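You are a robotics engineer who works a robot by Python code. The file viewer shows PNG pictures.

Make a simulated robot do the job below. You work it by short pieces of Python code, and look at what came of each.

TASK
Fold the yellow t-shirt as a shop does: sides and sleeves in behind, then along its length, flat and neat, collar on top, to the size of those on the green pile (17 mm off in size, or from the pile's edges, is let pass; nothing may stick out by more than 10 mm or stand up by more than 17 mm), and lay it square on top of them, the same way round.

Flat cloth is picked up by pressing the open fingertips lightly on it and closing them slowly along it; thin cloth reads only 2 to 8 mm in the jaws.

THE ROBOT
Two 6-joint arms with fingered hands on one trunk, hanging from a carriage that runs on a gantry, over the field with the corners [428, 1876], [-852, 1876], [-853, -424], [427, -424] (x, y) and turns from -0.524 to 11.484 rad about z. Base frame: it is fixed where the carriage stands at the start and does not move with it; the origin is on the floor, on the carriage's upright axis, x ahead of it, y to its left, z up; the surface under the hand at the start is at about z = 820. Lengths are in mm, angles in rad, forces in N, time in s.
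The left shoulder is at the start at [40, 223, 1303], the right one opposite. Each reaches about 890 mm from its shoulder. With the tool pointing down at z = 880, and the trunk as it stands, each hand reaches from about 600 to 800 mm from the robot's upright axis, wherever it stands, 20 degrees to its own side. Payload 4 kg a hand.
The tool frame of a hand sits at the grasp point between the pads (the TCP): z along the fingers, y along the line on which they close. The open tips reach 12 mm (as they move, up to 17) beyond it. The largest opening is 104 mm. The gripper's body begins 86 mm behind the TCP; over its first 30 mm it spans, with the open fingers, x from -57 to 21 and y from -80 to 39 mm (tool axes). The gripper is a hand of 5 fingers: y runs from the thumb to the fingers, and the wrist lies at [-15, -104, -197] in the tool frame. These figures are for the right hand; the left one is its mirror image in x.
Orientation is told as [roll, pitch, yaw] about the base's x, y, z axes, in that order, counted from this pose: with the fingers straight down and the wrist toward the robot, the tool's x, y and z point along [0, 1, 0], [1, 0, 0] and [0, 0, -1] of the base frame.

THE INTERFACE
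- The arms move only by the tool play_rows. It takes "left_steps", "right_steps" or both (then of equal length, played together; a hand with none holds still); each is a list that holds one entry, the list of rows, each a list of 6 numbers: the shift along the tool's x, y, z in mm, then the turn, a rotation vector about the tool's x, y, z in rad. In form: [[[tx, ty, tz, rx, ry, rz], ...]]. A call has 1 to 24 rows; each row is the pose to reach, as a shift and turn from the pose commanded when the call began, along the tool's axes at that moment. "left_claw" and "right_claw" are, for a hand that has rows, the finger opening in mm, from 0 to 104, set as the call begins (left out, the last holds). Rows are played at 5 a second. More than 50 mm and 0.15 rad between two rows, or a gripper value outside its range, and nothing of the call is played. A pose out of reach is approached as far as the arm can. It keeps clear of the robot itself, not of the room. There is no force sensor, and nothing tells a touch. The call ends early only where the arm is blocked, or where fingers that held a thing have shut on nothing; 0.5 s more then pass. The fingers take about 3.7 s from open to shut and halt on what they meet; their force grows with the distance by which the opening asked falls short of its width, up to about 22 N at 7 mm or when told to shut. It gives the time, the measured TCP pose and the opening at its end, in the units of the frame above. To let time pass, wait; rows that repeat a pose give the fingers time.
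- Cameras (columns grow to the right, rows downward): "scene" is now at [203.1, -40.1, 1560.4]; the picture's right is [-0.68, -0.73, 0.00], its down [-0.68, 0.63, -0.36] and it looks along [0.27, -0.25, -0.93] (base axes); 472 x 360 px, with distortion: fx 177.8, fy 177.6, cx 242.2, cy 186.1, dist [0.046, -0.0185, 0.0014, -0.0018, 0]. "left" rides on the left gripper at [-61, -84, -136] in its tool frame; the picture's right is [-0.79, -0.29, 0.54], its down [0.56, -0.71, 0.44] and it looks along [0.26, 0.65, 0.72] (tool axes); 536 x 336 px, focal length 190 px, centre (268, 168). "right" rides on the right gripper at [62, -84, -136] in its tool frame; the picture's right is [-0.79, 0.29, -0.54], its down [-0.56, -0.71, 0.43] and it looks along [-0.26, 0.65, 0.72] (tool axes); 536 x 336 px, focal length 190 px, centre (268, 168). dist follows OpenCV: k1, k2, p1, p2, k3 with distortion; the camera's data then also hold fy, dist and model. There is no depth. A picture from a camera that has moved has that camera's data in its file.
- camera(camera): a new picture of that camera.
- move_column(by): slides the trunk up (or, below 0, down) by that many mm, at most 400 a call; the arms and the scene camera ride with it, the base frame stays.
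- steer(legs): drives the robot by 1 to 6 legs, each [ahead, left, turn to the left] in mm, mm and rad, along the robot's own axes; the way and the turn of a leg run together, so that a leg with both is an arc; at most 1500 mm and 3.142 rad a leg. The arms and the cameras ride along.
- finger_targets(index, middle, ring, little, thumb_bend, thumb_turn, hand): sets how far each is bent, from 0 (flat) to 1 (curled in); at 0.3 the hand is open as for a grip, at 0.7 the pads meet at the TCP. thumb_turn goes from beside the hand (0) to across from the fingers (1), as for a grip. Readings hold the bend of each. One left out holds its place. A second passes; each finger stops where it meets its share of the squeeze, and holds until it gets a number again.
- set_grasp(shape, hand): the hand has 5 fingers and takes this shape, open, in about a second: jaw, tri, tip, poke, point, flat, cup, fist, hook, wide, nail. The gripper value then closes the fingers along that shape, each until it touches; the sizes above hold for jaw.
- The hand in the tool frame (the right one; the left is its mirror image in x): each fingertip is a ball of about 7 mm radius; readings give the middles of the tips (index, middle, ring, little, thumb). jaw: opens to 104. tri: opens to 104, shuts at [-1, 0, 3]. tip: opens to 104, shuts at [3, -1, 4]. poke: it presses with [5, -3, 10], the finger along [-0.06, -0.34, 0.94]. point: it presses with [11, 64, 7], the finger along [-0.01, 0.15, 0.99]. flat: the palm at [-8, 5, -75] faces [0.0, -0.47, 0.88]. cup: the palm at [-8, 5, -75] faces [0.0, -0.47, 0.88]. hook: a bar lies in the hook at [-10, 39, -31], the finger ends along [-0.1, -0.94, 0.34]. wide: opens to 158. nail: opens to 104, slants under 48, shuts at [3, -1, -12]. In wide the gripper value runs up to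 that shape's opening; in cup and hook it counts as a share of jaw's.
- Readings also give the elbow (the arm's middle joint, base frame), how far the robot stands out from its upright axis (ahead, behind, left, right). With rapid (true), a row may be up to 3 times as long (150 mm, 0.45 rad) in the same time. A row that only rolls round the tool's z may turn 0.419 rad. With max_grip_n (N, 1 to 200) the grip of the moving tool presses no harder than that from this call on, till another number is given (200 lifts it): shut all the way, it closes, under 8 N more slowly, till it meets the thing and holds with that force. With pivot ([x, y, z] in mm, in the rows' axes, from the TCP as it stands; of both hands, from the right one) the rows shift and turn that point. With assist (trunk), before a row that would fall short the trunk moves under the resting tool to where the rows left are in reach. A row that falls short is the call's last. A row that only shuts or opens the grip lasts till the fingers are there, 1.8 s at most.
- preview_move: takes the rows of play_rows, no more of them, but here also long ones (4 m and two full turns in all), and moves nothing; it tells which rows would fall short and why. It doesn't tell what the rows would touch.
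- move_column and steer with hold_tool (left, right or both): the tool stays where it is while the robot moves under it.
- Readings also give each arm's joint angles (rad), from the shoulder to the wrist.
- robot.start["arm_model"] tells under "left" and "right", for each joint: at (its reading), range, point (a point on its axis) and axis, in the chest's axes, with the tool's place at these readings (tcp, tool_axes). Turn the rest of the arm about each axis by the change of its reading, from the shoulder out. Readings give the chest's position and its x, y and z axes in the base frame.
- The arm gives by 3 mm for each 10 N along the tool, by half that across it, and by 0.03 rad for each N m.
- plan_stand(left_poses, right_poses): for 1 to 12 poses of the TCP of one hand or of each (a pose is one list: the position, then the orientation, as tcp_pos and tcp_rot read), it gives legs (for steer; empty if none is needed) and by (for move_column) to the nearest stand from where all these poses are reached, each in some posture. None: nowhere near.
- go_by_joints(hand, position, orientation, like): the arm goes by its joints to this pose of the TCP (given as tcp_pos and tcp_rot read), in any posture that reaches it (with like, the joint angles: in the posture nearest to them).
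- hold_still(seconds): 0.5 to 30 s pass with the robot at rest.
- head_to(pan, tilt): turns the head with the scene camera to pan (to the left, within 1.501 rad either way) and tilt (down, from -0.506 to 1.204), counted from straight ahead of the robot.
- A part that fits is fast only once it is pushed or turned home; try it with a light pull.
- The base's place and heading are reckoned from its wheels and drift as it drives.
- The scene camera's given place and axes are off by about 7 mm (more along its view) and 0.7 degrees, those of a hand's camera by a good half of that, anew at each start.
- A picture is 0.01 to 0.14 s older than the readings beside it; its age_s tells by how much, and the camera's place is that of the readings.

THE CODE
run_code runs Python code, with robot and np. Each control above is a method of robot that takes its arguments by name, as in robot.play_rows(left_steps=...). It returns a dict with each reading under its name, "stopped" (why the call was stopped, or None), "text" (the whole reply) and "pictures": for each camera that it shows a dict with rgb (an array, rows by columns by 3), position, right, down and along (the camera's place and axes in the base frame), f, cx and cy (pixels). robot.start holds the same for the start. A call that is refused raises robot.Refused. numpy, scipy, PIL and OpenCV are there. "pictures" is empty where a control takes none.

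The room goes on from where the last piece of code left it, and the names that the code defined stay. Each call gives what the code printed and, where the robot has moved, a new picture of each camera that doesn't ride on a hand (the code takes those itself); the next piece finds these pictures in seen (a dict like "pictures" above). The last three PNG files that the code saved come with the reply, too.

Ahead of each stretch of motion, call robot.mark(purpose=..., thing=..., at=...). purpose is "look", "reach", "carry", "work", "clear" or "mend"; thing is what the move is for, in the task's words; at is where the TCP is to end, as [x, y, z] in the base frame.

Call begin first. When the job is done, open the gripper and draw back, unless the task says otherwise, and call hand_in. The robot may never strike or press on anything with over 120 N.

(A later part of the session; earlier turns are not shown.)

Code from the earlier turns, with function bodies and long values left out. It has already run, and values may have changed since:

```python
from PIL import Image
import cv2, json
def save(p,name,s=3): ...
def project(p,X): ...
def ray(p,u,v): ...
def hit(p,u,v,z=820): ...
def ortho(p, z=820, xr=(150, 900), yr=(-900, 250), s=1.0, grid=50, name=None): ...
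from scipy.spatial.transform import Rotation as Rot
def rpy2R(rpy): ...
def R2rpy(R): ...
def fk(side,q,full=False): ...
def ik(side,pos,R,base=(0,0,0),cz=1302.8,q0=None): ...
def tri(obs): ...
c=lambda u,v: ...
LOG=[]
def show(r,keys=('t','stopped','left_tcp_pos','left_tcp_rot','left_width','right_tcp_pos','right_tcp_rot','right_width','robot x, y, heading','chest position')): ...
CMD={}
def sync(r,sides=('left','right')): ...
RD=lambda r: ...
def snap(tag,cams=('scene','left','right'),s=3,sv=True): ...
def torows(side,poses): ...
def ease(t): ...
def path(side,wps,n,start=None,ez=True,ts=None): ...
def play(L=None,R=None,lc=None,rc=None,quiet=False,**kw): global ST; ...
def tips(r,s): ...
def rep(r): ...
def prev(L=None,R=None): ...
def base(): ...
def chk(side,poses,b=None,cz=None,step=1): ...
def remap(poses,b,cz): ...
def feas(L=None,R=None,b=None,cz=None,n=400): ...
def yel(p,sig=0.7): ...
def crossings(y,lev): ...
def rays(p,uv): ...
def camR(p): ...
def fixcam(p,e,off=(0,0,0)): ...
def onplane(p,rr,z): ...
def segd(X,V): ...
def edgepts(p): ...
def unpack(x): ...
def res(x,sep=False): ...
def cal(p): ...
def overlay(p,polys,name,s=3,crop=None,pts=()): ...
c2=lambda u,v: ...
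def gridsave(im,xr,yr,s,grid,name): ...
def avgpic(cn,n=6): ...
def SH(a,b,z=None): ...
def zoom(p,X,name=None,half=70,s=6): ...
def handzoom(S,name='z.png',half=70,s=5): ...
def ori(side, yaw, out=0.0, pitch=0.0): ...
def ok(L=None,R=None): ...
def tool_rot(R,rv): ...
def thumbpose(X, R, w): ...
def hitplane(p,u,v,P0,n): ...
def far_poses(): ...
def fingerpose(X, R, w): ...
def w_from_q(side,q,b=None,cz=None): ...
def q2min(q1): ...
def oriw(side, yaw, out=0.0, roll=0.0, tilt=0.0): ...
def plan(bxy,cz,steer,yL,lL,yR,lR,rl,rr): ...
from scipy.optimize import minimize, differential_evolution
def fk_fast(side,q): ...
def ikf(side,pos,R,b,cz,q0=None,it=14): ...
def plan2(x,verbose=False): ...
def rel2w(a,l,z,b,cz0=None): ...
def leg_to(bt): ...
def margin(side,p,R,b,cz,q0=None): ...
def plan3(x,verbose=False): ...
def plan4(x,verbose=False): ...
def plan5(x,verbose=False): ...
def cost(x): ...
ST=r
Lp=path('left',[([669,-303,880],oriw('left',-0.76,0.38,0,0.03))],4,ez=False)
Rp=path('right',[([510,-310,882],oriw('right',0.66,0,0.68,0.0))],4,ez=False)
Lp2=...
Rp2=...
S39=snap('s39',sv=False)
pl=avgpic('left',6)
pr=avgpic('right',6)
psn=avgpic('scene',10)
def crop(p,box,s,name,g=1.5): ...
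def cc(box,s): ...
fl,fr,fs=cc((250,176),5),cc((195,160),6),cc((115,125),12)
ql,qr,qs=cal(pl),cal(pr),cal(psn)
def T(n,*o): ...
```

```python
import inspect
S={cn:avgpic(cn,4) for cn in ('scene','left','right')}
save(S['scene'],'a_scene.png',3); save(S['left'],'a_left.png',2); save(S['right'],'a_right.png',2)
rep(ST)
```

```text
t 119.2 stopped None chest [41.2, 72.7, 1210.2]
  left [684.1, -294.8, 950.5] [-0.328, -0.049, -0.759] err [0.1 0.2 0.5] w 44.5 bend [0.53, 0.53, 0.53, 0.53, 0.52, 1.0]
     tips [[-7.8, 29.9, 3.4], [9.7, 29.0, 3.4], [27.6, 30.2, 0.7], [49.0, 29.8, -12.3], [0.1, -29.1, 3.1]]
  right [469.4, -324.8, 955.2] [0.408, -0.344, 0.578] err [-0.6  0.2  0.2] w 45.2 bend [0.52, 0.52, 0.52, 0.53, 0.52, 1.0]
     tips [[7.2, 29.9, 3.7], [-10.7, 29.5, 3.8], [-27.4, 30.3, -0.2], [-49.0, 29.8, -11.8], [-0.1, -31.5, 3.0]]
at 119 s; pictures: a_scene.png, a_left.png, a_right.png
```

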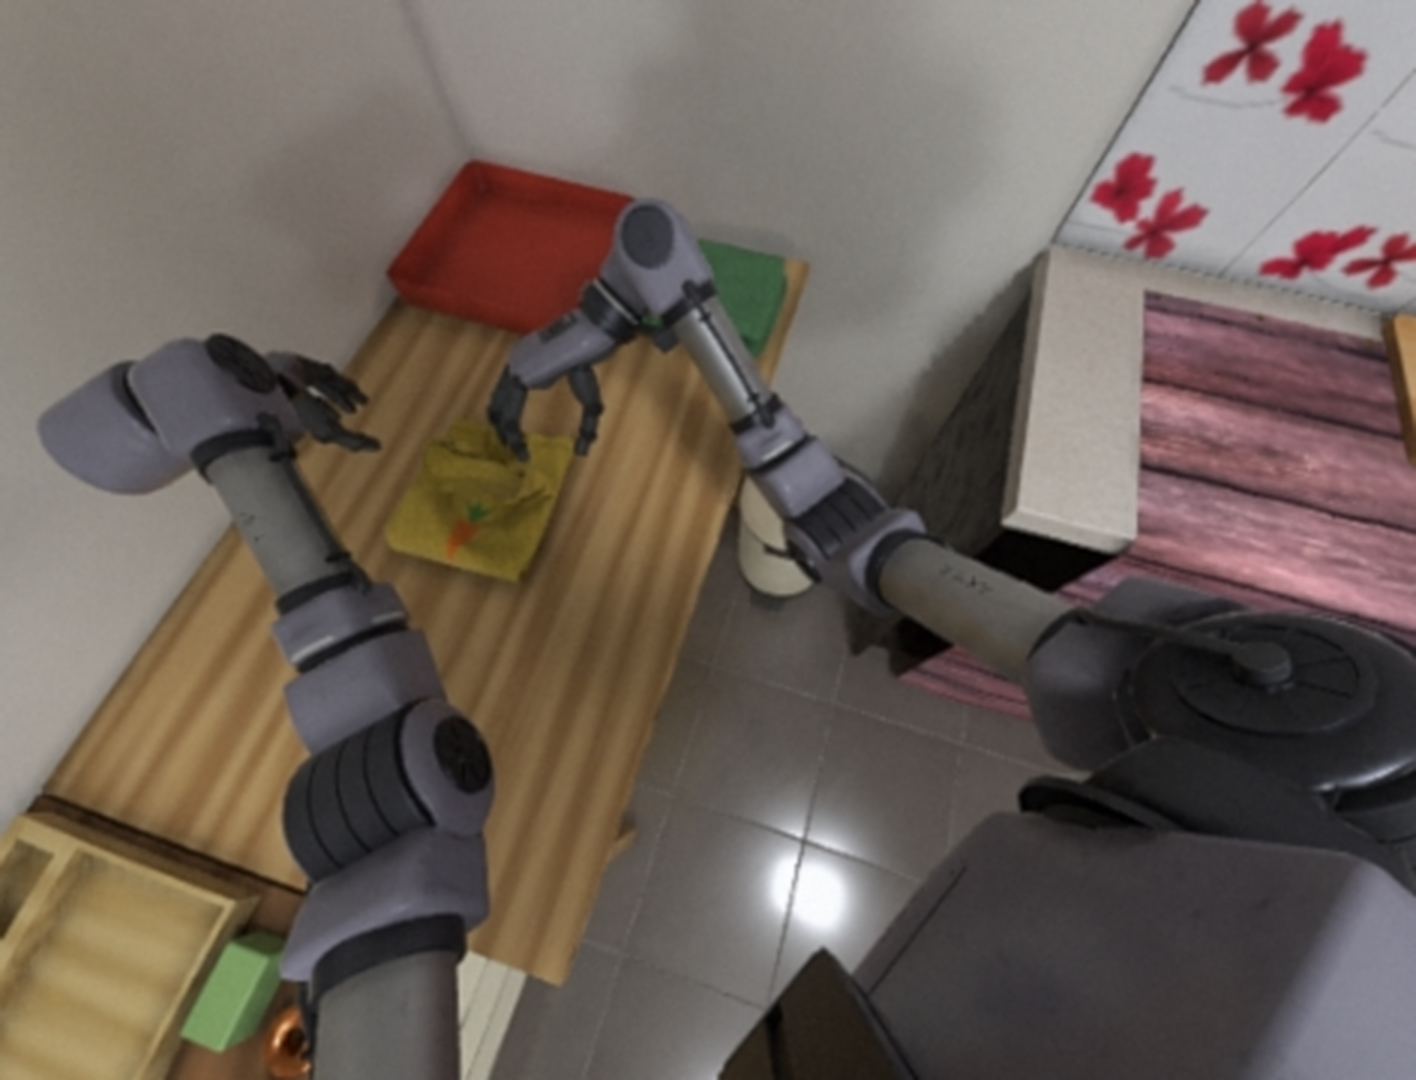

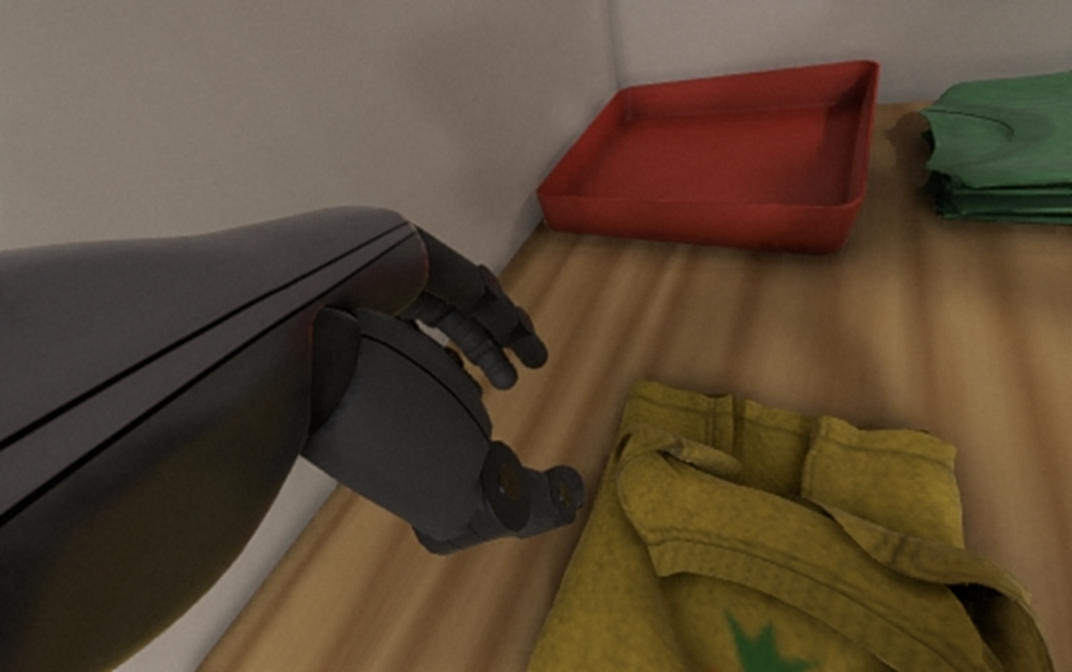

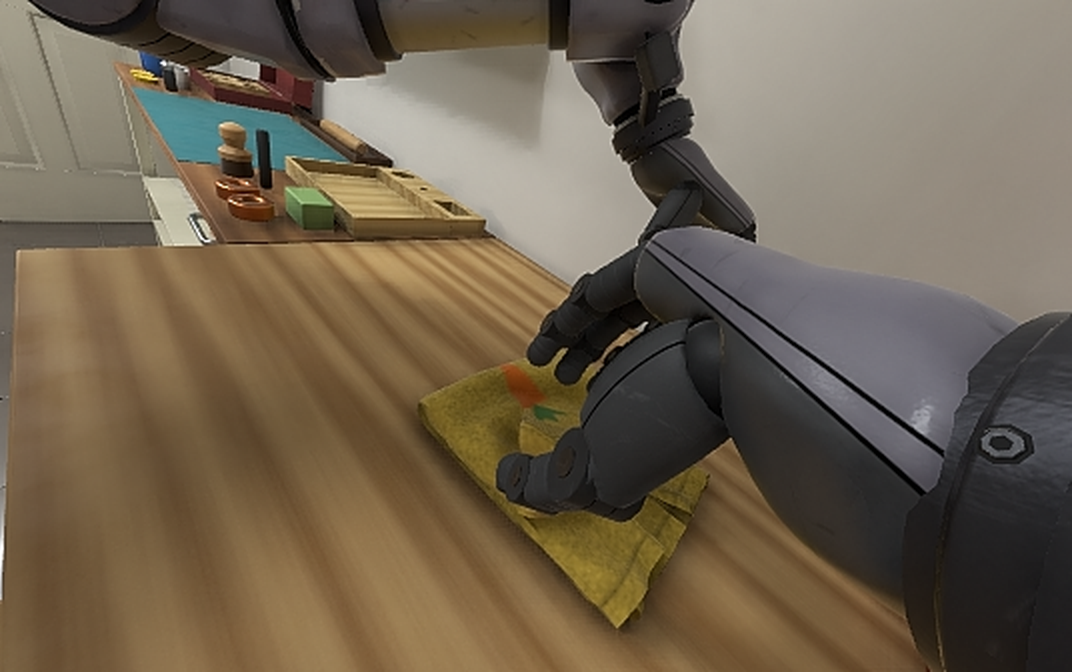

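```python
crop(S['left'],(240,170,536,336),4,'z1.png',1.8)
crop(S['scene'],(115,125,205,205),12,'z2.png',1.5)
ortho(cal(S['scene']),845,(450,750),(-470,-150),3,25,'z3.png');
```

```text
at 119 s; pictures: z1.png, z2.png, z3.png
```

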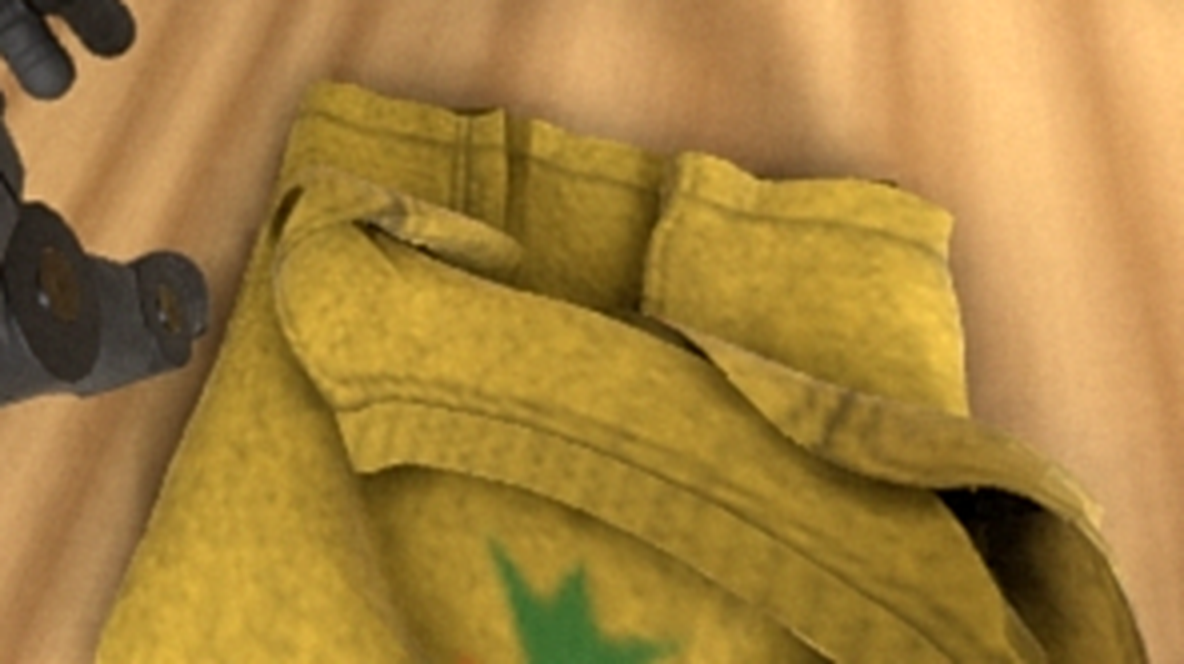

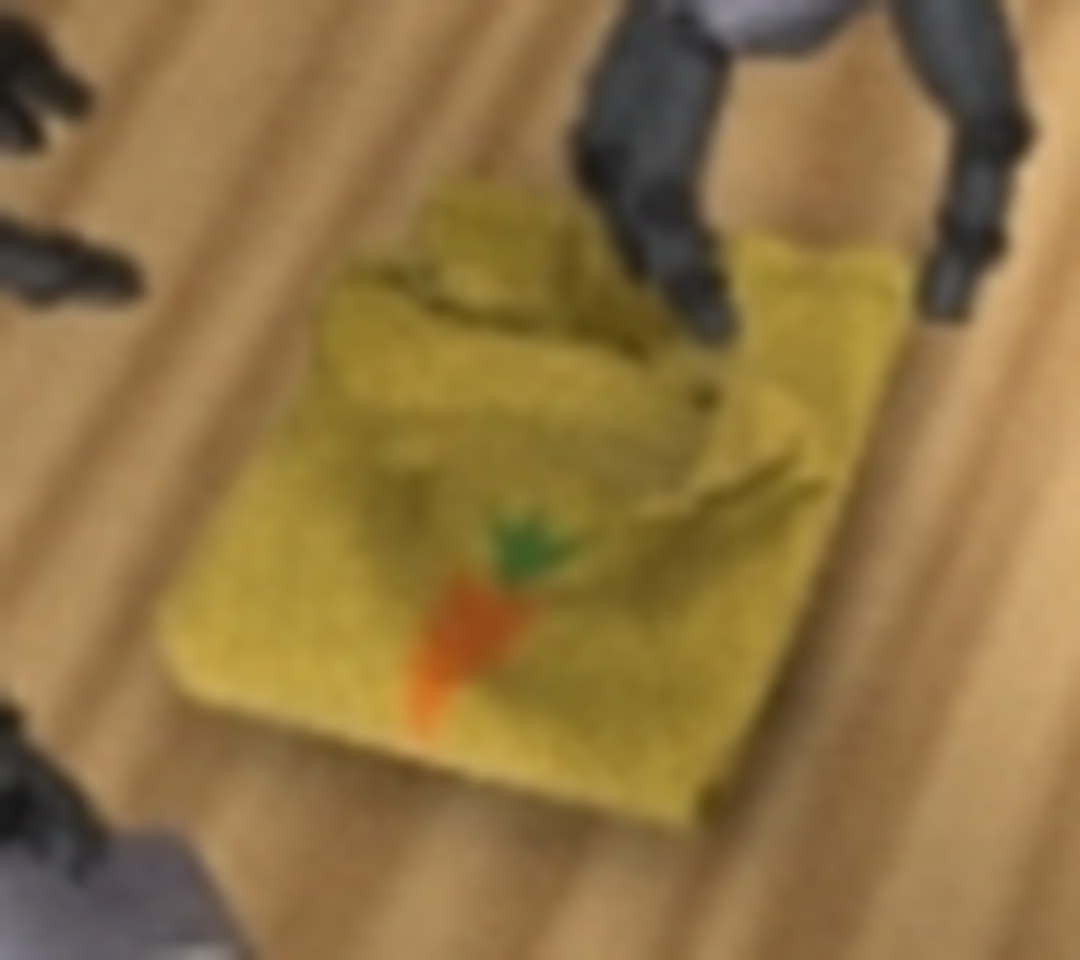

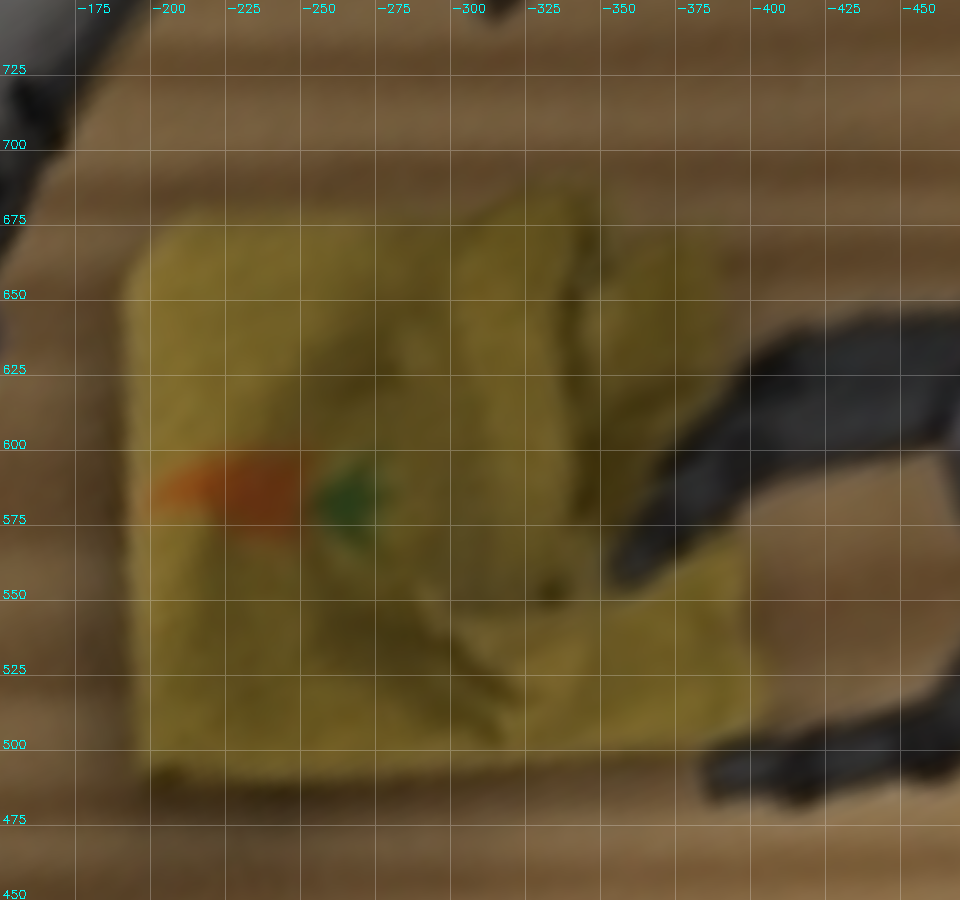

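```python
print(cal(S['left'])['position'])
Rs=oriw('right',0.3,0.05)
Rl=CMD['left'][1]
L=path('left',[((690,-170,985),Rl)],8); L=L+[L[-1]]*6
R=path('right',[((530,-262,940),oriw('right',0.4,0.2)),((586,-240,895),Rs),((590,-243,865),Rs)],14)
print(feas(L,R))
R2=path('right',[((595,-420,862),Rs)],14,start=R[-1])
chk('right',R[-1:]+R2[3::3])
chk('left',L[-1:])
```

```text
[ 614.16997036 -246.50138841 1081.84054099]
right hand would fall short: row 10, 11, 12, 13, 14 (row 10: the arm would meet the robot's body; short by 19.0 mm and 0.035 rad; another posture of the arm reaches the last pose; with assist the robot looks for a place from which the rows are in reach)
right [ 590. -243.  865.] [0.05 0.   0.3 ] q [ 0.72 -0.39  0.    1.22  0.1  -1.47 -0.59] e 0.0 m 0.01 elb [ 231. -141.  992.] wr [ 498. -298. 1061.]
right [ 591. -284.  864.] [0.05 0.   0.3 ] q [ 0.78 -0.3   0.    1.16  0.2  -1.46 -0.61] e 0.0 m 0.1 elb [ 233. -176.  998.] wr [ 499. -339. 1061.]
right [ 592. -332.  864.] [0.05 0.   0.3 ] q [ 0.86 -0.21  0.    1.04  0.3  -1.42 -0.65] e 0.0 m 0.19 elb [ 236. -215. 1012.] wr [ 500. -386. 1060.]
right [ 594. -379.  863.] [0.05 0.   0.3 ] q [ 0.95 -0.12  0.    0.87  0.39 -1.37 -0.71] e 0.0 m 0.28 elb [ 241. -251. 1037.] wr [ 501. -433. 1059.]
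right [ 595. -413.  862.] [0.05 0.   0.3 ] q [ 1.06 -0.06  0.    0.67  0.45 -1.29 -0.78] e 0.0 m 0.34 elb [ 247. -277. 1069.] wr [ 502. -468. 1058.]
left [ 690. -170.  985.] [-0.33 -0.05 -0.76] q [ 0.86 -0.15  0.    1.38  0.27 -1.57  0.04] e 0.0 m 0.25 elb [ 399.   64. 1012.] wr [ 662.  -35. 1161.]
at 119 s; pictures: scene
```

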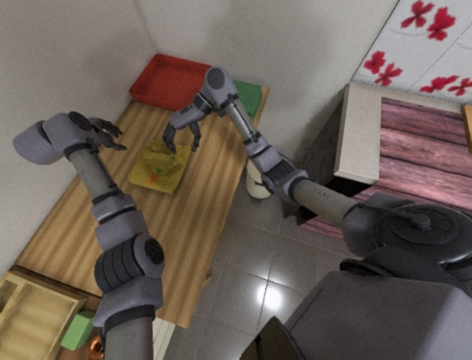

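```python
p=cal(S['scene'])
def hity(p,u,v,y):
    d=ray(p,u,v); o=np.asarray(p['position']); return o+d*(y-o[1])/d[1]
for yy in (-850,-860,-870):
    print(yy,'counter back corner',hity(p,*c(1050,247),yy))
for z in (860,900,940):
    print(z,[np.round(hit(p,*c(u,v),z)) for u,v in [(1050,247),(1005,520),(1135,545),(1143,290),(1390,315)]])
print(ST['text'])
print(robot.start['arm_model']['right'])
```

```text
-850 counter back corner [ -41.92936692 -850.          921.01312227]
-860 counter back corner [ -44.85202188 -860.          914.14131995]
-870 counter back corner [ -47.77467683 -870.          907.26951763]
860 [array([ -68., -939.,  860.]), array([ -57., -445.,  860.]), array([-209., -457.,  860.]), array([-207., -888.,  860.]), array([-555., -947.,  860.])]
900 [array([ -51., -881.,  900.]), array([ -41., -420.,  900.]), array([-182., -431.,  900.]), array([-180., -833.,  900.]), array([-505., -889.,  900.])]
940 [array([ -34., -822.,  940.]), array([ -25., -395.,  940.]), array([-156., -405.,  940.]), array([-154., -778.,  940.]), array([-456., -830.,  940.])]
t: 119.2
left_tcp_pos: [684.1, -294.8, 950.5]
left_tcp_rot: [-0.328, -0.049, -0.759]
left_width: 44.5
left_shape: jaw
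left_bend: [0.53, 0.53, 0.53, 0.53, 0.52, 1.0]
left_fingertips: [[-7.8, 29.9, 3.4], [9.7, 29.0, 3.4], [27.6, 30.2, 0.7], [49.0, 29.8, -12.3], [0.1, -29.1, 3.1]]
left_joint angles: [1.04, -0.318, 0.0, 0.848, 0.126, -1.204, 0.077]
left_elbow: [391.0, 6.0, 1071.0]
right_tcp_pos: [469.4, -324.8, 955.2]
right_tcp_rot: [0.408, -0.344, 0.578]
right_width: 45.2
right_shape: jaw
right_bend: [0.52, 0.52, 0.52, 0.53, 0.52, 1.0]
right_fingertips: [[7.2, 29.9, 3.7], [-10.7, 29.5, 3.8], [-27.4, 30.3, -0.2], [-49.0, 29.8, -11.8], [-0.1, -31.5, 3.0]]
right_joint angles: [0.695, 0.166, 0.0, 1.518, 1.262, -1.799, -0.517]
right_elbow: [147.0, -309.0, 969.0]
left joints allow a turn about the tool's z of: [0.524, -0.524]
right joints allow a turn about the tool's z of: [1.571, -0.524]
trunk travel left (down, up): [-543.0, 257.0]
robot x, y, heading: [38.7, 73.3, -0.518]
stands out: [810.0, 90.0, 290.0, 370.0]
chest position: [41.2, 72.7, 1210.2]
chest axes: [[0.8691, -0.4947, 0.0], [0.4947, 0.8691, 0.0], [0.0, 0.0001, 1.0]]
head pan, tilt: [-0.749, 1.199]
{'at': [0.233, 0.71593, 0.0, 2.19877, 0.64699, -1.65335, 0.39724], 'range': [[-1.15192, 2.96706], [-0.4, 2.56563], [0.0, 0.0], [0.03491, 2.51327], [-2.86234, 2.86234], [-2.00713, 2.00713], [-3.00197, 3.00197]], 'point': [[40.0, -152.3, 0.0], [40.0, -223.0, 0.0], [58.0, -290.7, -75.8], [129.4, -448.8, -245.6], [218.7, -426.8, -198.4], [381.8, -403.5, -54.0], [414.9, -403.6, -97.9]], 'axis': [[0.0, -1.0, 0.0], [-0.973, 0.0, -0.2308], [0.0, 0.0, 0.0], [-0.1515, -0.7545, 0.6386], [0.685, 0.3856, 0.6181], [0.3087, -0.9221, 0.2332], [0.6011, -0.0008, -0.7991]], 'slides': [False, False, False, False, False, False, False], 'tcp': [486.1, -388.7, -251.3], 'tool_axes': [[0.0005, 1.0, -0.0007], [1.0, -0.0005, -0.0008], [-0.0008, -0.0007, -1.0]], '_ax':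 [array([ 0., -1.,  0.]), array([-0.97300115,  0.        , -0.23080027]), array([0., 0., 0.]), array([-0.15149754, -0.75448775,  0.63858964]), array([0.68501371, 0.38560772, 0.61811237]), array([ 0.30870828, -0.92212474,  0.23320626]), array([ 0.60113527, -0.00080005, -0.79914689])], '_pt': [array([  40. , -152.3,    0. ]), array([  40., -223.,    0.]), array([  58. , -290.7,  -75.8]), array([ 129.4, -448.8, -245.6]), array([ 218.7, -426.8, -198.4]), array([ 381.8, -403.5,  -54. ]), array([ 414.9, -403.6,  -97.9])], '_K': [array([[ 0., -0., -1.],
       [ 0.,  0., -0.],
       [ 1.,  0.,  0.]]), array([[ 0.        ,  0.23080027,  0.        ],
       [-0.23080027,  0.        ,  0.97300115],
       [-0.        , -0.97300115,  0.        ]]), array([[ 0., -0.,  0.],
       [ 0.,  0., -0.],
       [-0.,  0.,  0.]]), array([[ 0.        , -0.63858964, -0.75448775],
       [ 0.63858964,  0.        ,  0.15149754],
       [ 0.75448775, -0.15149754,  0.        ]]), array([[ 0.        , -0.61811237,  0.38560772],
       [ 0.61811237,  0.        , -0.68501371],
       [-0.38560772,  0.68501371,  0.        ]]), array([[ 0.        , -0.23320626, -0.92212474],
       [ 0.23320626,  0.        , -0.30870828],
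       [ 0.92212474,  0.30870828,  0.        ]]), array([[ 0.        ,  0.79914689, -0.00080005],
       [-0.79914689,  0.        , -0.60113527],
       [ 0.00080005,  0.60113527,  0.        ]])], '_K2': [array([[-1.,  0.,  0.],
       [ 0.,  0.,  0.],
       [ 0.,  0., -1.]]), array([[-0.05326877,  0.        ,  0.22456893],
       [ 0.        , -1.        ,  0.        ],
       [ 0.22456893,  0.        , -0.94673123]]), array([[0., 0., 0.],
       [0., 0., 0.],
       [0., 0., 0.]]), array([[-0.9770485 ,  0.11430304, -0.09674476],
       [ 0.11430304, -0.43074823, -0.48180806],
       [-0.09674476, -0.48180806, -0.59220328]]), array([[-0.53075622,  0.26414657,  0.42341545],
       [ 0.26414657, -0.85130669,  0.2383489 ],
       [ 0.42341545,  0.2383489 , -0.6179371 ]]), array([[-0.9046992 , -0.28466755,  0.0719927 ],
       [-0.28466755, -0.14968596, -0.21504526],
       [ 0.0719927 , -0.21504526, -0.94561484]]), array([[-0.63863639, -0.00048094, -0.48039538],
       [-0.00048094, -0.99999936,  0.00063936],
       [-0.48039538,  0.00063936, -0.36136425]])], '_tcp': array([ 486.1, -388.7, -251.3]), '_ta': array([[ 0.00049972,  0.99999956, -0.00080017],
       [ 0.99999963, -0.00050028, -0.0006998 ],
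       [-0.0007002 , -0.00079982, -0.99999944]])}
at 119 s; pictures: none, as the robot has not moved
```

```python
seenb=[]
for q in LOG:
    rd=q['rd']
    k=(tuple(rd.get('robot x, y, heading',())),rd.get('chest position',[0,0,0])[2])
    if not seenb or np.abs(np.array(seenb[-1][0])-np.array(k[0])).max()>3 or abs(seenb[-1][1]-k[1])>10: seenb.append(k); print(q.get('tag'),k)
print(len(LOG))
Rp=oriw('right',1.57+0.05,0,0,-0.75)
print(np.round(Rp,2))
for b in [(200,200,-0.52),(230,220,-0.52),(150,250,-0.52),(150,180,-0.52),(100,200,-0.52),(200,300,-0.52)]:
  for cz in (1210,1300):
    q,e,m=ik('right',(583,-215,836),Rp,b,cz,[0.7,-0.2,0,1.2,0.1,-1.4,0,][:6]+[-1.8])
    print(b,cz,np.round(q,2),round(e,1))
Rq=oriw('right',np.pi+0.05,0,0,-0.75)
for b in [(0,-200,-0.52),(0,-300,-0.3),(0,-400,0),(-100,-300,-0.3),(100,-200,-0.52),(-50,-350,-0.2)]:
  for cz in (1300,1380):
    q,e,m=ik('right',(325,-718,870),Rq,b,cz,[0.5,0.2,0,1.2,0.1,-1.4,-2.8])
    print(b,cz,np.round(q,2),round(e,1))
```

```text
s0 ((0.4, 1.0, 0.002), 1302.8)
s1 ((9.6, -262.2, -0.002), 1302.8)
s2 ((10.8, -258.4, 0.001), 1362.7)
s16 ((108.9, -236.3, -0.001), 1362.7)
s25 ((-21.0, 297.8, -0.514), 1362.7)
s26 ((-21.0, 298.2, -0.516), 1210.3)
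s31 ((-1.5, 33.0, -0.515), 1210.3)
s32 ((-8.7, 123.1, -0.515), 1210.2)
s36 ((37.6, -5.4, -0.523), 1210.2)
s37 ((38.7, 73.3, -0.518), 1210.3)
117
[[-1.   -0.04  0.03]
 [-0.05  0.73 -0.68]
 [ 0.   -0.68 -0.73]]
(200, 200, -0.52) 1210 [ 0.54 -0.4   0.    1.42 -0.45 -1.93 -2.1 ] 7.0
(200, 200, -0.52) 1300 [ 0.45 -0.38  0.    1.25 -0.44 -1.68 -2.04] 0.0
(230, 220, -0.52) 1210 [ 0.48 -0.37  0.    1.53 -0.46 -1.96 -2.16] 0.0
(230, 220, -0.52) 1300 [ 0.4  -0.33  0.    1.37 -0.4  -1.72 -2.09] 0.0
(150, 250, -0.52) 1210 [ 0.73 -0.31  0.    1.12 -0.34 -1.82 -2.03] 0.0
(150, 250, -0.52) 1300 [ 0.69 -0.28  0.    0.9  -0.31 -1.57 -1.97] 0.0
(150, 180, -0.52) 1210 [ 0.68 -0.4   0.    1.17 -0.36 -1.87 -1.99] 19.3
(150, 180, -0.52) 1300 [ 0.6  -0.4   0.    1.   -0.41 -1.6  -1.93] 4.2
(100, 200, -0.52) 1210 [ 0.84 -0.4   0.    0.88 -0.37 -1.71 -1.9 ] 0.4
(100, 200, -0.52) 1300 [ 0.84 -0.36  0.    0.59 -0.34 -1.44 -1.83] 0.0
(200, 300, -0.52) 1210 [ 0.66 -0.19  0.    1.28 -0.25 -1.89 -2.12] 0.0
(200, 300, -0.52) 1300 [ 0.6  -0.17  0.    1.09 -0.23 -1.65 -2.07] 0.0
(0, -200, -0.52) 1300 [ 0.28  0.27  0.    1.88  0.66 -2.   -3.  ] 116.5
(0, -200, -0.52) 1380 [ 0.27  0.11  0.    1.62  0.35 -1.79 -3.  ] 138.2
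(0, -300, -0.3) 1300 [-0.02  0.38  0.    2.16  0.64 -1.94 -3.  ] 56.0
(0, -300, -0.3) 1380 [-0.06  0.28  0.    1.98  0.5  -1.78 -3.  ] 81.7
(0, -400, 0) 1300 [-0.3   0.21  0.    2.37  0.25 -1.95 -3.  ] 7.1
(0, -400, 0) 1380 [-0.36  0.21  0.    2.16  0.25 -1.68 -3.  ] 20.4
(-100, -300, -0.3) 1300 [ 0.3   0.14  0.    1.81  0.43 -2.   -3.  ] 83.4
(-100, -300, -0.3) 1380 [ 0.31 -0.06  0.    1.46  0.01 -1.69 -3.  ] 95.5
(100, -200, -0.52) 1300 [-0.07  0.62  0.    2.18  0.84 -1.79 -3.  ] 82.5
(100, -200, -0.52) 1380 [-0.09  0.46  0.    2.02  0.69 -1.71 -3.  ] 115.1
(-50, -350, -0.2) 1300 [ 0.04  0.24  0.    2.11  0.49 -2.   -3.  ] 51.5
(-50, -350, -0.2) 1380 [-0.    0.15  0.    1.91  0.34 -1.8  -3.  ] 70.6
at 119 s; pictures: none, as the robot has not moved
```

```python
def armpts(side,q,b,cz):
    T_,RT,A,Pt=fk_fast(side,np.array(q,float)); Rb=Rot.from_euler('z',b[2]).as_matrix(); o=np.array([b[0],b[1],cz])
    return (Rb@Pt.T).T+o,(Rb@A.T).T
p=cal(S['scene']); im=cv2.resize(p['rgb'],None,fx=3,fy=3,interpolation=cv2.INTER_CUBIC)
for side in('left','right'):
    P,A=armpts(side,ST[side+'_joint angles'],base(),ST['chest position'][2]); print(side,np.round(P),np.round(A,2))
    ax=A[4]*(1 if side=='right' else 1)
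    for d in(-150,-100,-50,0,50,100,150):
        uv=project(p,P[4]+d*ax); cv2.circle(im,tuple(int(x) for x in (uv+.5)*3),4,(255,0,0) if d>0 else (0,255,255),-1)
    for X in P:
        uv=project(p,X); cv2.circle(im,tuple(int(x) for x in (uv+.5)*3),4,(0,255,0),-1)
Image.fromarray(im).save('z1.png')
```

```text
left [[ 149.  186. 1210.]
 [ 184.  247. 1210.]
 [ 389.    7. 1071.]
 [ 462.  -67. 1075.]
 [ 653. -160. 1127.]
 [ 669. -194. 1087.]] [[-0.5  -0.87  0.  ]
 [ 0.44 -0.25  0.86]
 [-0.7  -0.69  0.16]
 [-0.7   0.64 -0.33]
 [-0.71 -0.64  0.27]
 [-0.29  0.63  0.73]]
right [[  -2.  -79. 1210.]
 [ -37. -140. 1210.]
 [ 144. -309.  969.]
 [ 225. -362. 1004.]
 [ 385. -488. 1085.]
 [ 413. -449. 1059.]] [[-0.5  -0.87  0.  ]
 [-0.67  0.38 -0.64]
 [-0.58 -0.8   0.13]
 [ 0.69 -0.4   0.6 ]
 [ 0.23 -0.66 -0.71]
 [ 0.51  0.71 -0.49]]
at 119 s; pictures: z1.png
```

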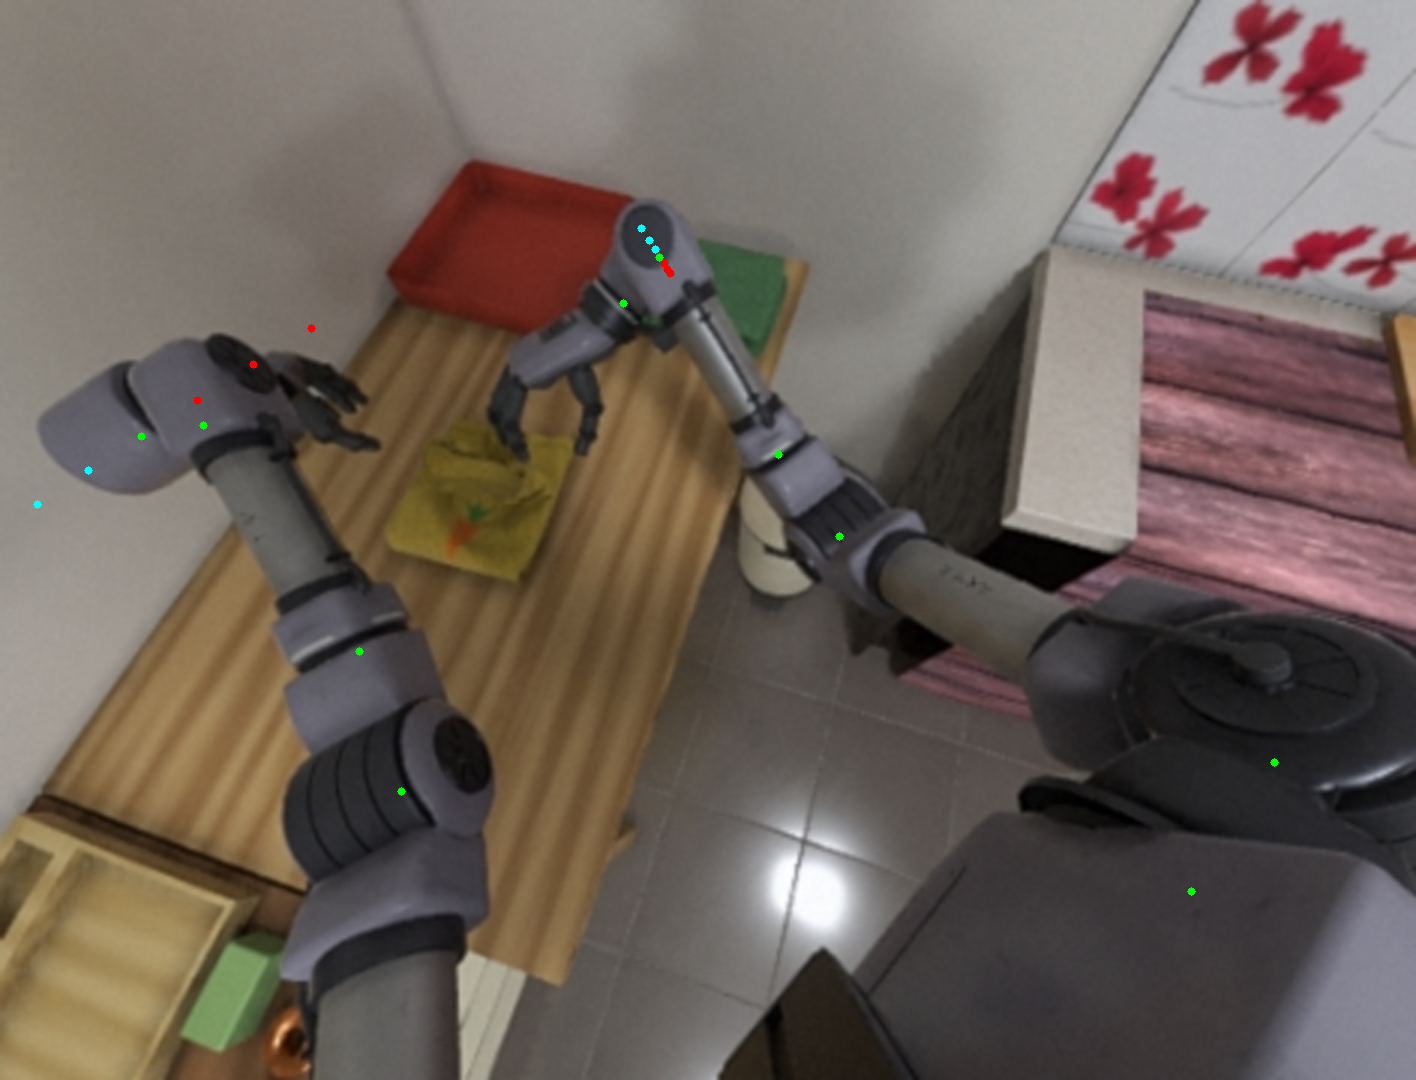

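```python
def clear_r(q,b,cz):
    P,A=armpts('right',q,b,cz)
    wr=P[4]-50*A[4]; he=P[4]+80*A[4]
    def disc(cn,ax,r): # lowest y, lowest z of a disc
        return cn[1]-r*np.sqrt(max(0,1-ax[1]**2)), cn[2]-r*np.sqrt(max(0,1-ax[2]**2))
    y1,z1=disc(he,A[4],42); y2,z2=disc(wr-50*A[4],A[4],42)
    ye=P[2][1]-85; ze=P[2][2]-75
    return dict(wall=min(y1,y2,ye)+860,hz=min(z1,z2),ez=ze,elb=P[2],wr=wr,he=he)
def score(poses,b,cz,q0,verbose=False):
    q=np.array(q0,float); m=1e9
    for p_,R_ in poses:
        q,e,_=ikf('right',p_,R_,b,cz,q,it=25); c_=clear_r(q,b,cz)
        mm=min((q[1]-q2min(q[0]))*400,(q[3]-0.5)*150,(2.4-q[3])*150,(q[5]+1.98)*200,(2.95-abs(q[6]))*200,(2.8-abs(q[4]))*200,(-q[5]-0.25)*200,c_['wall']-10,c_['hz']-860,c_['ez']-(925 if (c_['elb'][0]<60 and c_['elb'][1]<-320) else 850))-e
        if verbose: print(np.round(p_),np.round(q,2),'e',round(e,1),'m',round(mm),'wall',round(c_['wall']),'hz',round(c_['hz']),'elb',np.round(c_['elb']),'wr',np.round(c_['wr']))
        m=min(m,mm)
    return m
def trunk_m(b):
    dx=max(290-b[0],0); dy=max(b[1]-175,0); d1=np.hypot(dx,dy)
    dx=max(b[0]+36,0); dy=max(b[1]+411,0); d2=np.hypot(dx,dy)
    return min(d1,d2)-140
def best(poses,q0,bounds):
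    r=differential_evolution(lambda x:-min(score(poses,x[:3],x[3],q0),trunk_m(x)),bounds,maxiter=25,popsize=10,seed=1,polish=False)
    print('stand',np.round(r.x,2),'m',round(-r.fun)); score(poses,r.x[:3],r.x[3],q0,True); return r.x
import time; t0=time.time()
for nm,yaw,tl,q7 in (('T',0.05,0.45,-0.5),('S',3.19,-0.55,-2.8),('S2',3.19,-0.55,2.4)):
    print(nm)
    put=[((500,-712,1090),oriw('right',yaw,0,0,tl*0.5 if nm=='T' else tl)),((400,-716,980),oriw('right',yaw,0,0,tl)),((322,-720,866),oriw('right',yaw,0,0,tl))]
    best(put,[0.5,0.1,0,1.4,0.3,-1.4,q7],[(-150,200),(-424,100),(-0.52,0.8),(1150,1460)])
print(time.time()-t0)
```

```text
T
stand [   6.09  -49.25   -0.46 1443.46] m 31
[ 500 -712 1090] [ 0.95  0.32  0.    0.74  0.81 -1.09 -0.86] e 0.0 m 31 wall 41 hz 1179 elb [ 149. -489. 1279.] wr [ 378. -700. 1288.]
[ 400 -716  980] [ 0.54  0.5   0.    0.94  1.4  -0.89 -1.18] e 0.0 m 40 wall 50 hz 1023 elb [  30. -496. 1200.] wr [ 241. -720. 1153.]
[ 322 -720  866] [ 0.37  0.54  0.    0.83  1.74 -0.84 -1.53] e 14.7 m 36 wall 101 hz 924 elb [ -17. -485. 1179.] wr [ 162. -711. 1059.]
S
stand [-121.16 -247.13    0.39 1441.58] m 16
[ 500 -712 1090] [ 0.11  1.14  0.    1.49  1.16 -1.74 -2.87] e 0.0 m 17 wall 66 hz 1269 elb [ 164. -709. 1303.] wr [ 469. -650. 1314.]
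[ 400 -716  980] [-0.75  1.55  0.    1.72  1.48 -0.92 -2.64] e 0.7 m 16 wall 26 hz 1157 elb [ 150. -749. 1416.] wr [ 360. -659. 1205.]
[ 322 -720  866] [-0.57  0.99  0.    1.61  1.01 -1.11 -2.77] e 0.0 m 32 wall 42 hz 1044 elb [  41. -733. 1266.] wr [ 287. -660. 1090.]
S2
stand [  49.63   17.86    0.19 1432.09] m 54
[ 500 -712 1090] [-0.91  1.87  0.    1.01  2.29 -1.04  2.64] e 0.0 m 62 wall 72 hz 1266 elb [ 288. -499. 1470.] wr [ 507. -653. 1310.]
[ 400 -716  980] [-1.06  1.68  0.    1.14  2.2  -0.78  2.63] e 0.9 m 56 wall 67 hz 1156 elb [ 241. -521. 1424.] wr [ 408. -658. 1200.]
[ 322 -720  866] [-0.47  1.09  0.    0.94  1.42 -0.99  2.6 ] e 0.0 m 54 wall 64 hz 1042 elb [ 142. -502. 1276.] wr [ 331. -662. 1086.]
15.545244693756104
at 119 s; pictures: none, as the robot has not moved
```

```python
for nm,yaw,tl,q7 in (('T',-1.5,0.45,1.0),('S',1.64,-0.55,-2.0)):
    print(nm)
    pick=[((583,-212,834),oriw('right',yaw,0,0,tl)),((590,-300,980),oriw('right',yaw,0,0,tl)),((595,-380,1090),oriw('right',yaw,0,0,tl*0.5 if nm=='T' else tl))]
    best(pick,[0.6,-0.1,0,1.2,0.0,-1.4,q7],[(-150,300),(-100,500),(-0.52,0.8),(1150,1460)])
```

```text
T
stand [  17.33   17.92    0.59 1457.54] m 9
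[ 583 -212  834] [ 0.3   0.13  0.    0.6  -0.81 -1.55  2.33] e 0.0 m 9 wall 665 hz 869 elb [ 308. -110. 1140.] wr [520. -20. 934.]
[ 590 -300  980] [-0.01  0.39  0.    1.4  -0.6  -1.89  1.94] e 0.0 m 19 wall 538 hz 1006 elb [ 273. -237. 1139.] wr [ 543. -102. 1071.]
[ 595 -380 1090] [-0.54  1.3   0.    1.95  0.62 -1.89  2.52] e 3.7 m 15 wall 344 hz 1175 elb [ 344. -431. 1364.] wr [ 528. -217. 1235.]
S
stand [  30.51  194.65    0.39 1393.5 ] m 110
[ 583 -212  834] [ 0.08  0.69  0.    1.27  0.79 -1.41 -1.45] e 0.0 m 114 wall 576 hz 1007 elb [ 286. -178. 1131.] wr [ 588. -148. 1061.]
[ 590 -300  980] [-0.15  1.22  0.    1.48  1.33 -1.37 -1.35] e 0.0 m 121 wall 486 hz 1153 elb [ 289. -289. 1273.] wr [ 590. -237. 1207.]
[ 595 -380 1090] [-0.52  1.77  0.    1.32  2.01 -1.13 -1.56] e 13.1 m 110 wall 435 hz 1252 elb [ 338. -284. 1436.] wr [ 621. -291. 1306.]
at 119 s; pictures: none, as the robot has not moved
```

```python
def score(poses,b,cz,q0,verbose=False):
    q=np.array(q0,float); m=1e9
    for p_,R_ in poses:
        q,e,_=ikf('right',p_,R_,b,cz,q,it=30); c_=clear_r(q,b,cz)
        mm=min((q[1]-q2min(q[0]))*400,(q[0]+1.1)*200,(q[3]-0.5)*150,(2.4-q[3])*150,(q[5]+2.0)*300,(2.95-abs(q[6]))*200,(2.8-abs(q[4]))*200,(-q[5]-0.25)*200,c_['wall']-10,c_['hz']-840,c_['ez']-(925 if (c_['elb'][0]<60 and c_['elb'][1]<-320) else 850))-e
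        if verbose: print(np.round(p_),np.round(q,2),'e',round(e,1),'m',round(mm),'wall',round(c_['wall']),'hz',round(c_['hz']),'elb',np.round(c_['elb']),'wr',np.round(c_['wr']))
        m=min(m,mm)
    return m
tl=0.35
pick=[((583,-212,834),oriw('right',-1.5,0,0,tl)),((590,-300,980),oriw('right',-1.5,0,0,tl*0.6)),((595,-380,1090),oriw('right',-1.3,0,0,0.1))]
put=[((500,-712,1090),oriw('right',0.05,0,0,0.1)),((400,-716,980),oriw('right',0.05,0,0,tl*0.6)),((322,-720,866),oriw('right',0.05,0,0,tl))]
sw=[((590,-243,865),oriw('right',0.2,0.05)),((595,-420,862),oriw('right',0.2,0.05))]
q0=[0.4,0.1,0,1.2,0.0,-1.4,1.0]
def f(x): return -min(score(pick,x[:3],x[3],q0),score(put,x[:3],x[3],[0.3,0.5,0,1.2,0.8,-1.2,-0.5]),score(sw,x[:3],x[3],q0),trunk_m(x))
for seed in (1,2):
    r=differential_evolution(f,[(-100,250),(-200,300),(-0.52,0.9),(1200,1460)],maxiter=25,popsize=10,seed=seed,polish=False)
    x=r.x; print(np.round(x,2),-r.fun); score(sw,x[:3],x[3],q0,True); score(pick,x[:3],x[3],q0,True); score(put,x[:3],x[3],[0.3,0.5,0,1.2,0.8,-1.2,-0.5],True)
```

```text
[  -3.78   43.74    0.   1309.36] 14.146770769013056
[ 590 -243  865] [ 0.36  0.13  0.    1.53  0.29 -1.27 -0.18] e 0.0 m 76 wall 486 hz 1007 elb [ 187. -222. 1001.] wr [ 490. -239. 1069.]
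[ 595 -420  862] [ 0.47  0.5   0.    1.22  0.72 -1.14 -0.38] e 0.0 m 108 wall 306 hz 996 elb [ 202. -342. 1053.] wr [ 503. -417. 1072.]
[ 583 -212  834] [ 0.63 -0.26  0.    0.59 -1.2  -1.53  1.92] e 0.0 m 14 wall 686 hz 879 elb [ 258.  -89. 1059.] wr [537. -24. 944.]
[ 590 -300  980] [ 0.65 -0.12  0.    1.17 -0.97 -1.72  1.37] e 0.0 m 76 wall 618 hz 1049 elb [ 269. -136. 1057.] wr [ 573. -125. 1114.]
[ 595 -380 1090] [ 0.79  0.1   0.    1.39 -0.66 -1.83  0.95] e 0.0 m 50 wall 508 hz 1185 elb [ 302. -212. 1090.] wr [ 567. -228. 1248.]
[ 500 -712 1090] [ 0.88  1.06  0.    0.8   1.12 -1.34 -0.72] e 0.0 m 28 wall 38 hz 1202 elb [ 187. -478. 1225.] wr [ 400. -694. 1298.]
[ 400 -716  980] [-0.33  1.52  0.    1.02  2.49 -0.67 -1.11] e 0.0 m 37 wall 47 hz 1066 elb [  61. -523. 1283.] wr [ 286. -714. 1185.]
[ 322 -720  866] [-0.24  1.23  0.    0.69  2.69 -0.85 -1.63] e 0.0 m 22 wall 71 hz 926 elb [  41. -504. 1191.] wr [ 185. -745. 1057.]
[ -41.19   41.53   -0.05 1220.74] 6.966622602044076
[ 590 -243  865] [ 0.6   0.04  0.    1.46  0.23 -1.44 -0.2 ] e 0.0 m 28 wall 486 hz 1006 elb [ 204. -209.  953.] wr [ 491. -239. 1070.]
[ 595 -420  862] [ 0.73  0.4   0.    1.14  0.61 -1.32 -0.4 ] e 0.0 m 79 wall 306 hz 996 elb [ 213. -329. 1004.] wr [ 504. -417. 1072.]
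[ 583 -212  834] [ 0.81 -0.32  0.    0.55 -1.2  -1.6   1.81] e 0.0 m 7 wall 686 hz 878 elb [ 250.  -89. 1018.] wr [543. -22. 943.]
[ 590 -300  980] [ 0.91 -0.18  0.    0.97 -0.99 -1.77  1.32] e 0.0 m 68 wall 618 hz 1049 elb [ 276. -137. 1037.] wr [ 575. -126. 1115.]
[ 595 -380 1090] [ 1.09  0.01  0.    1.1  -0.72 -1.82  0.92] e 0.0 m 54 wall 508 hz 1186 elb [ 305. -204. 1088.] wr [ 569. -229. 1249.]
[ 500 -712 1090] [ 1.22  0.85  0.    0.78  0.8  -1.55 -0.72] e 26.7 m 16 wall 73 hz 1205 elb [ 196. -454. 1172.] wr [ 397. -657. 1297.]
[ 400 -716  980] [ 0.27  1.32  0.    1.13  1.71 -0.99 -0.65] e 0.0 m 22 wall 32 hz 1077 elb [  21. -519. 1147.] wr [ 276. -697. 1174.]
[ 322 -720  866] [-0.33  1.44  0.    0.98  2.74 -0.69 -1.42] e 0.0 m 12 wall 61 hz 926 elb [ -17. -525. 1170.] wr [ 184. -734. 1057.]
at 119 s; pictures: none, as the robot has not moved
```

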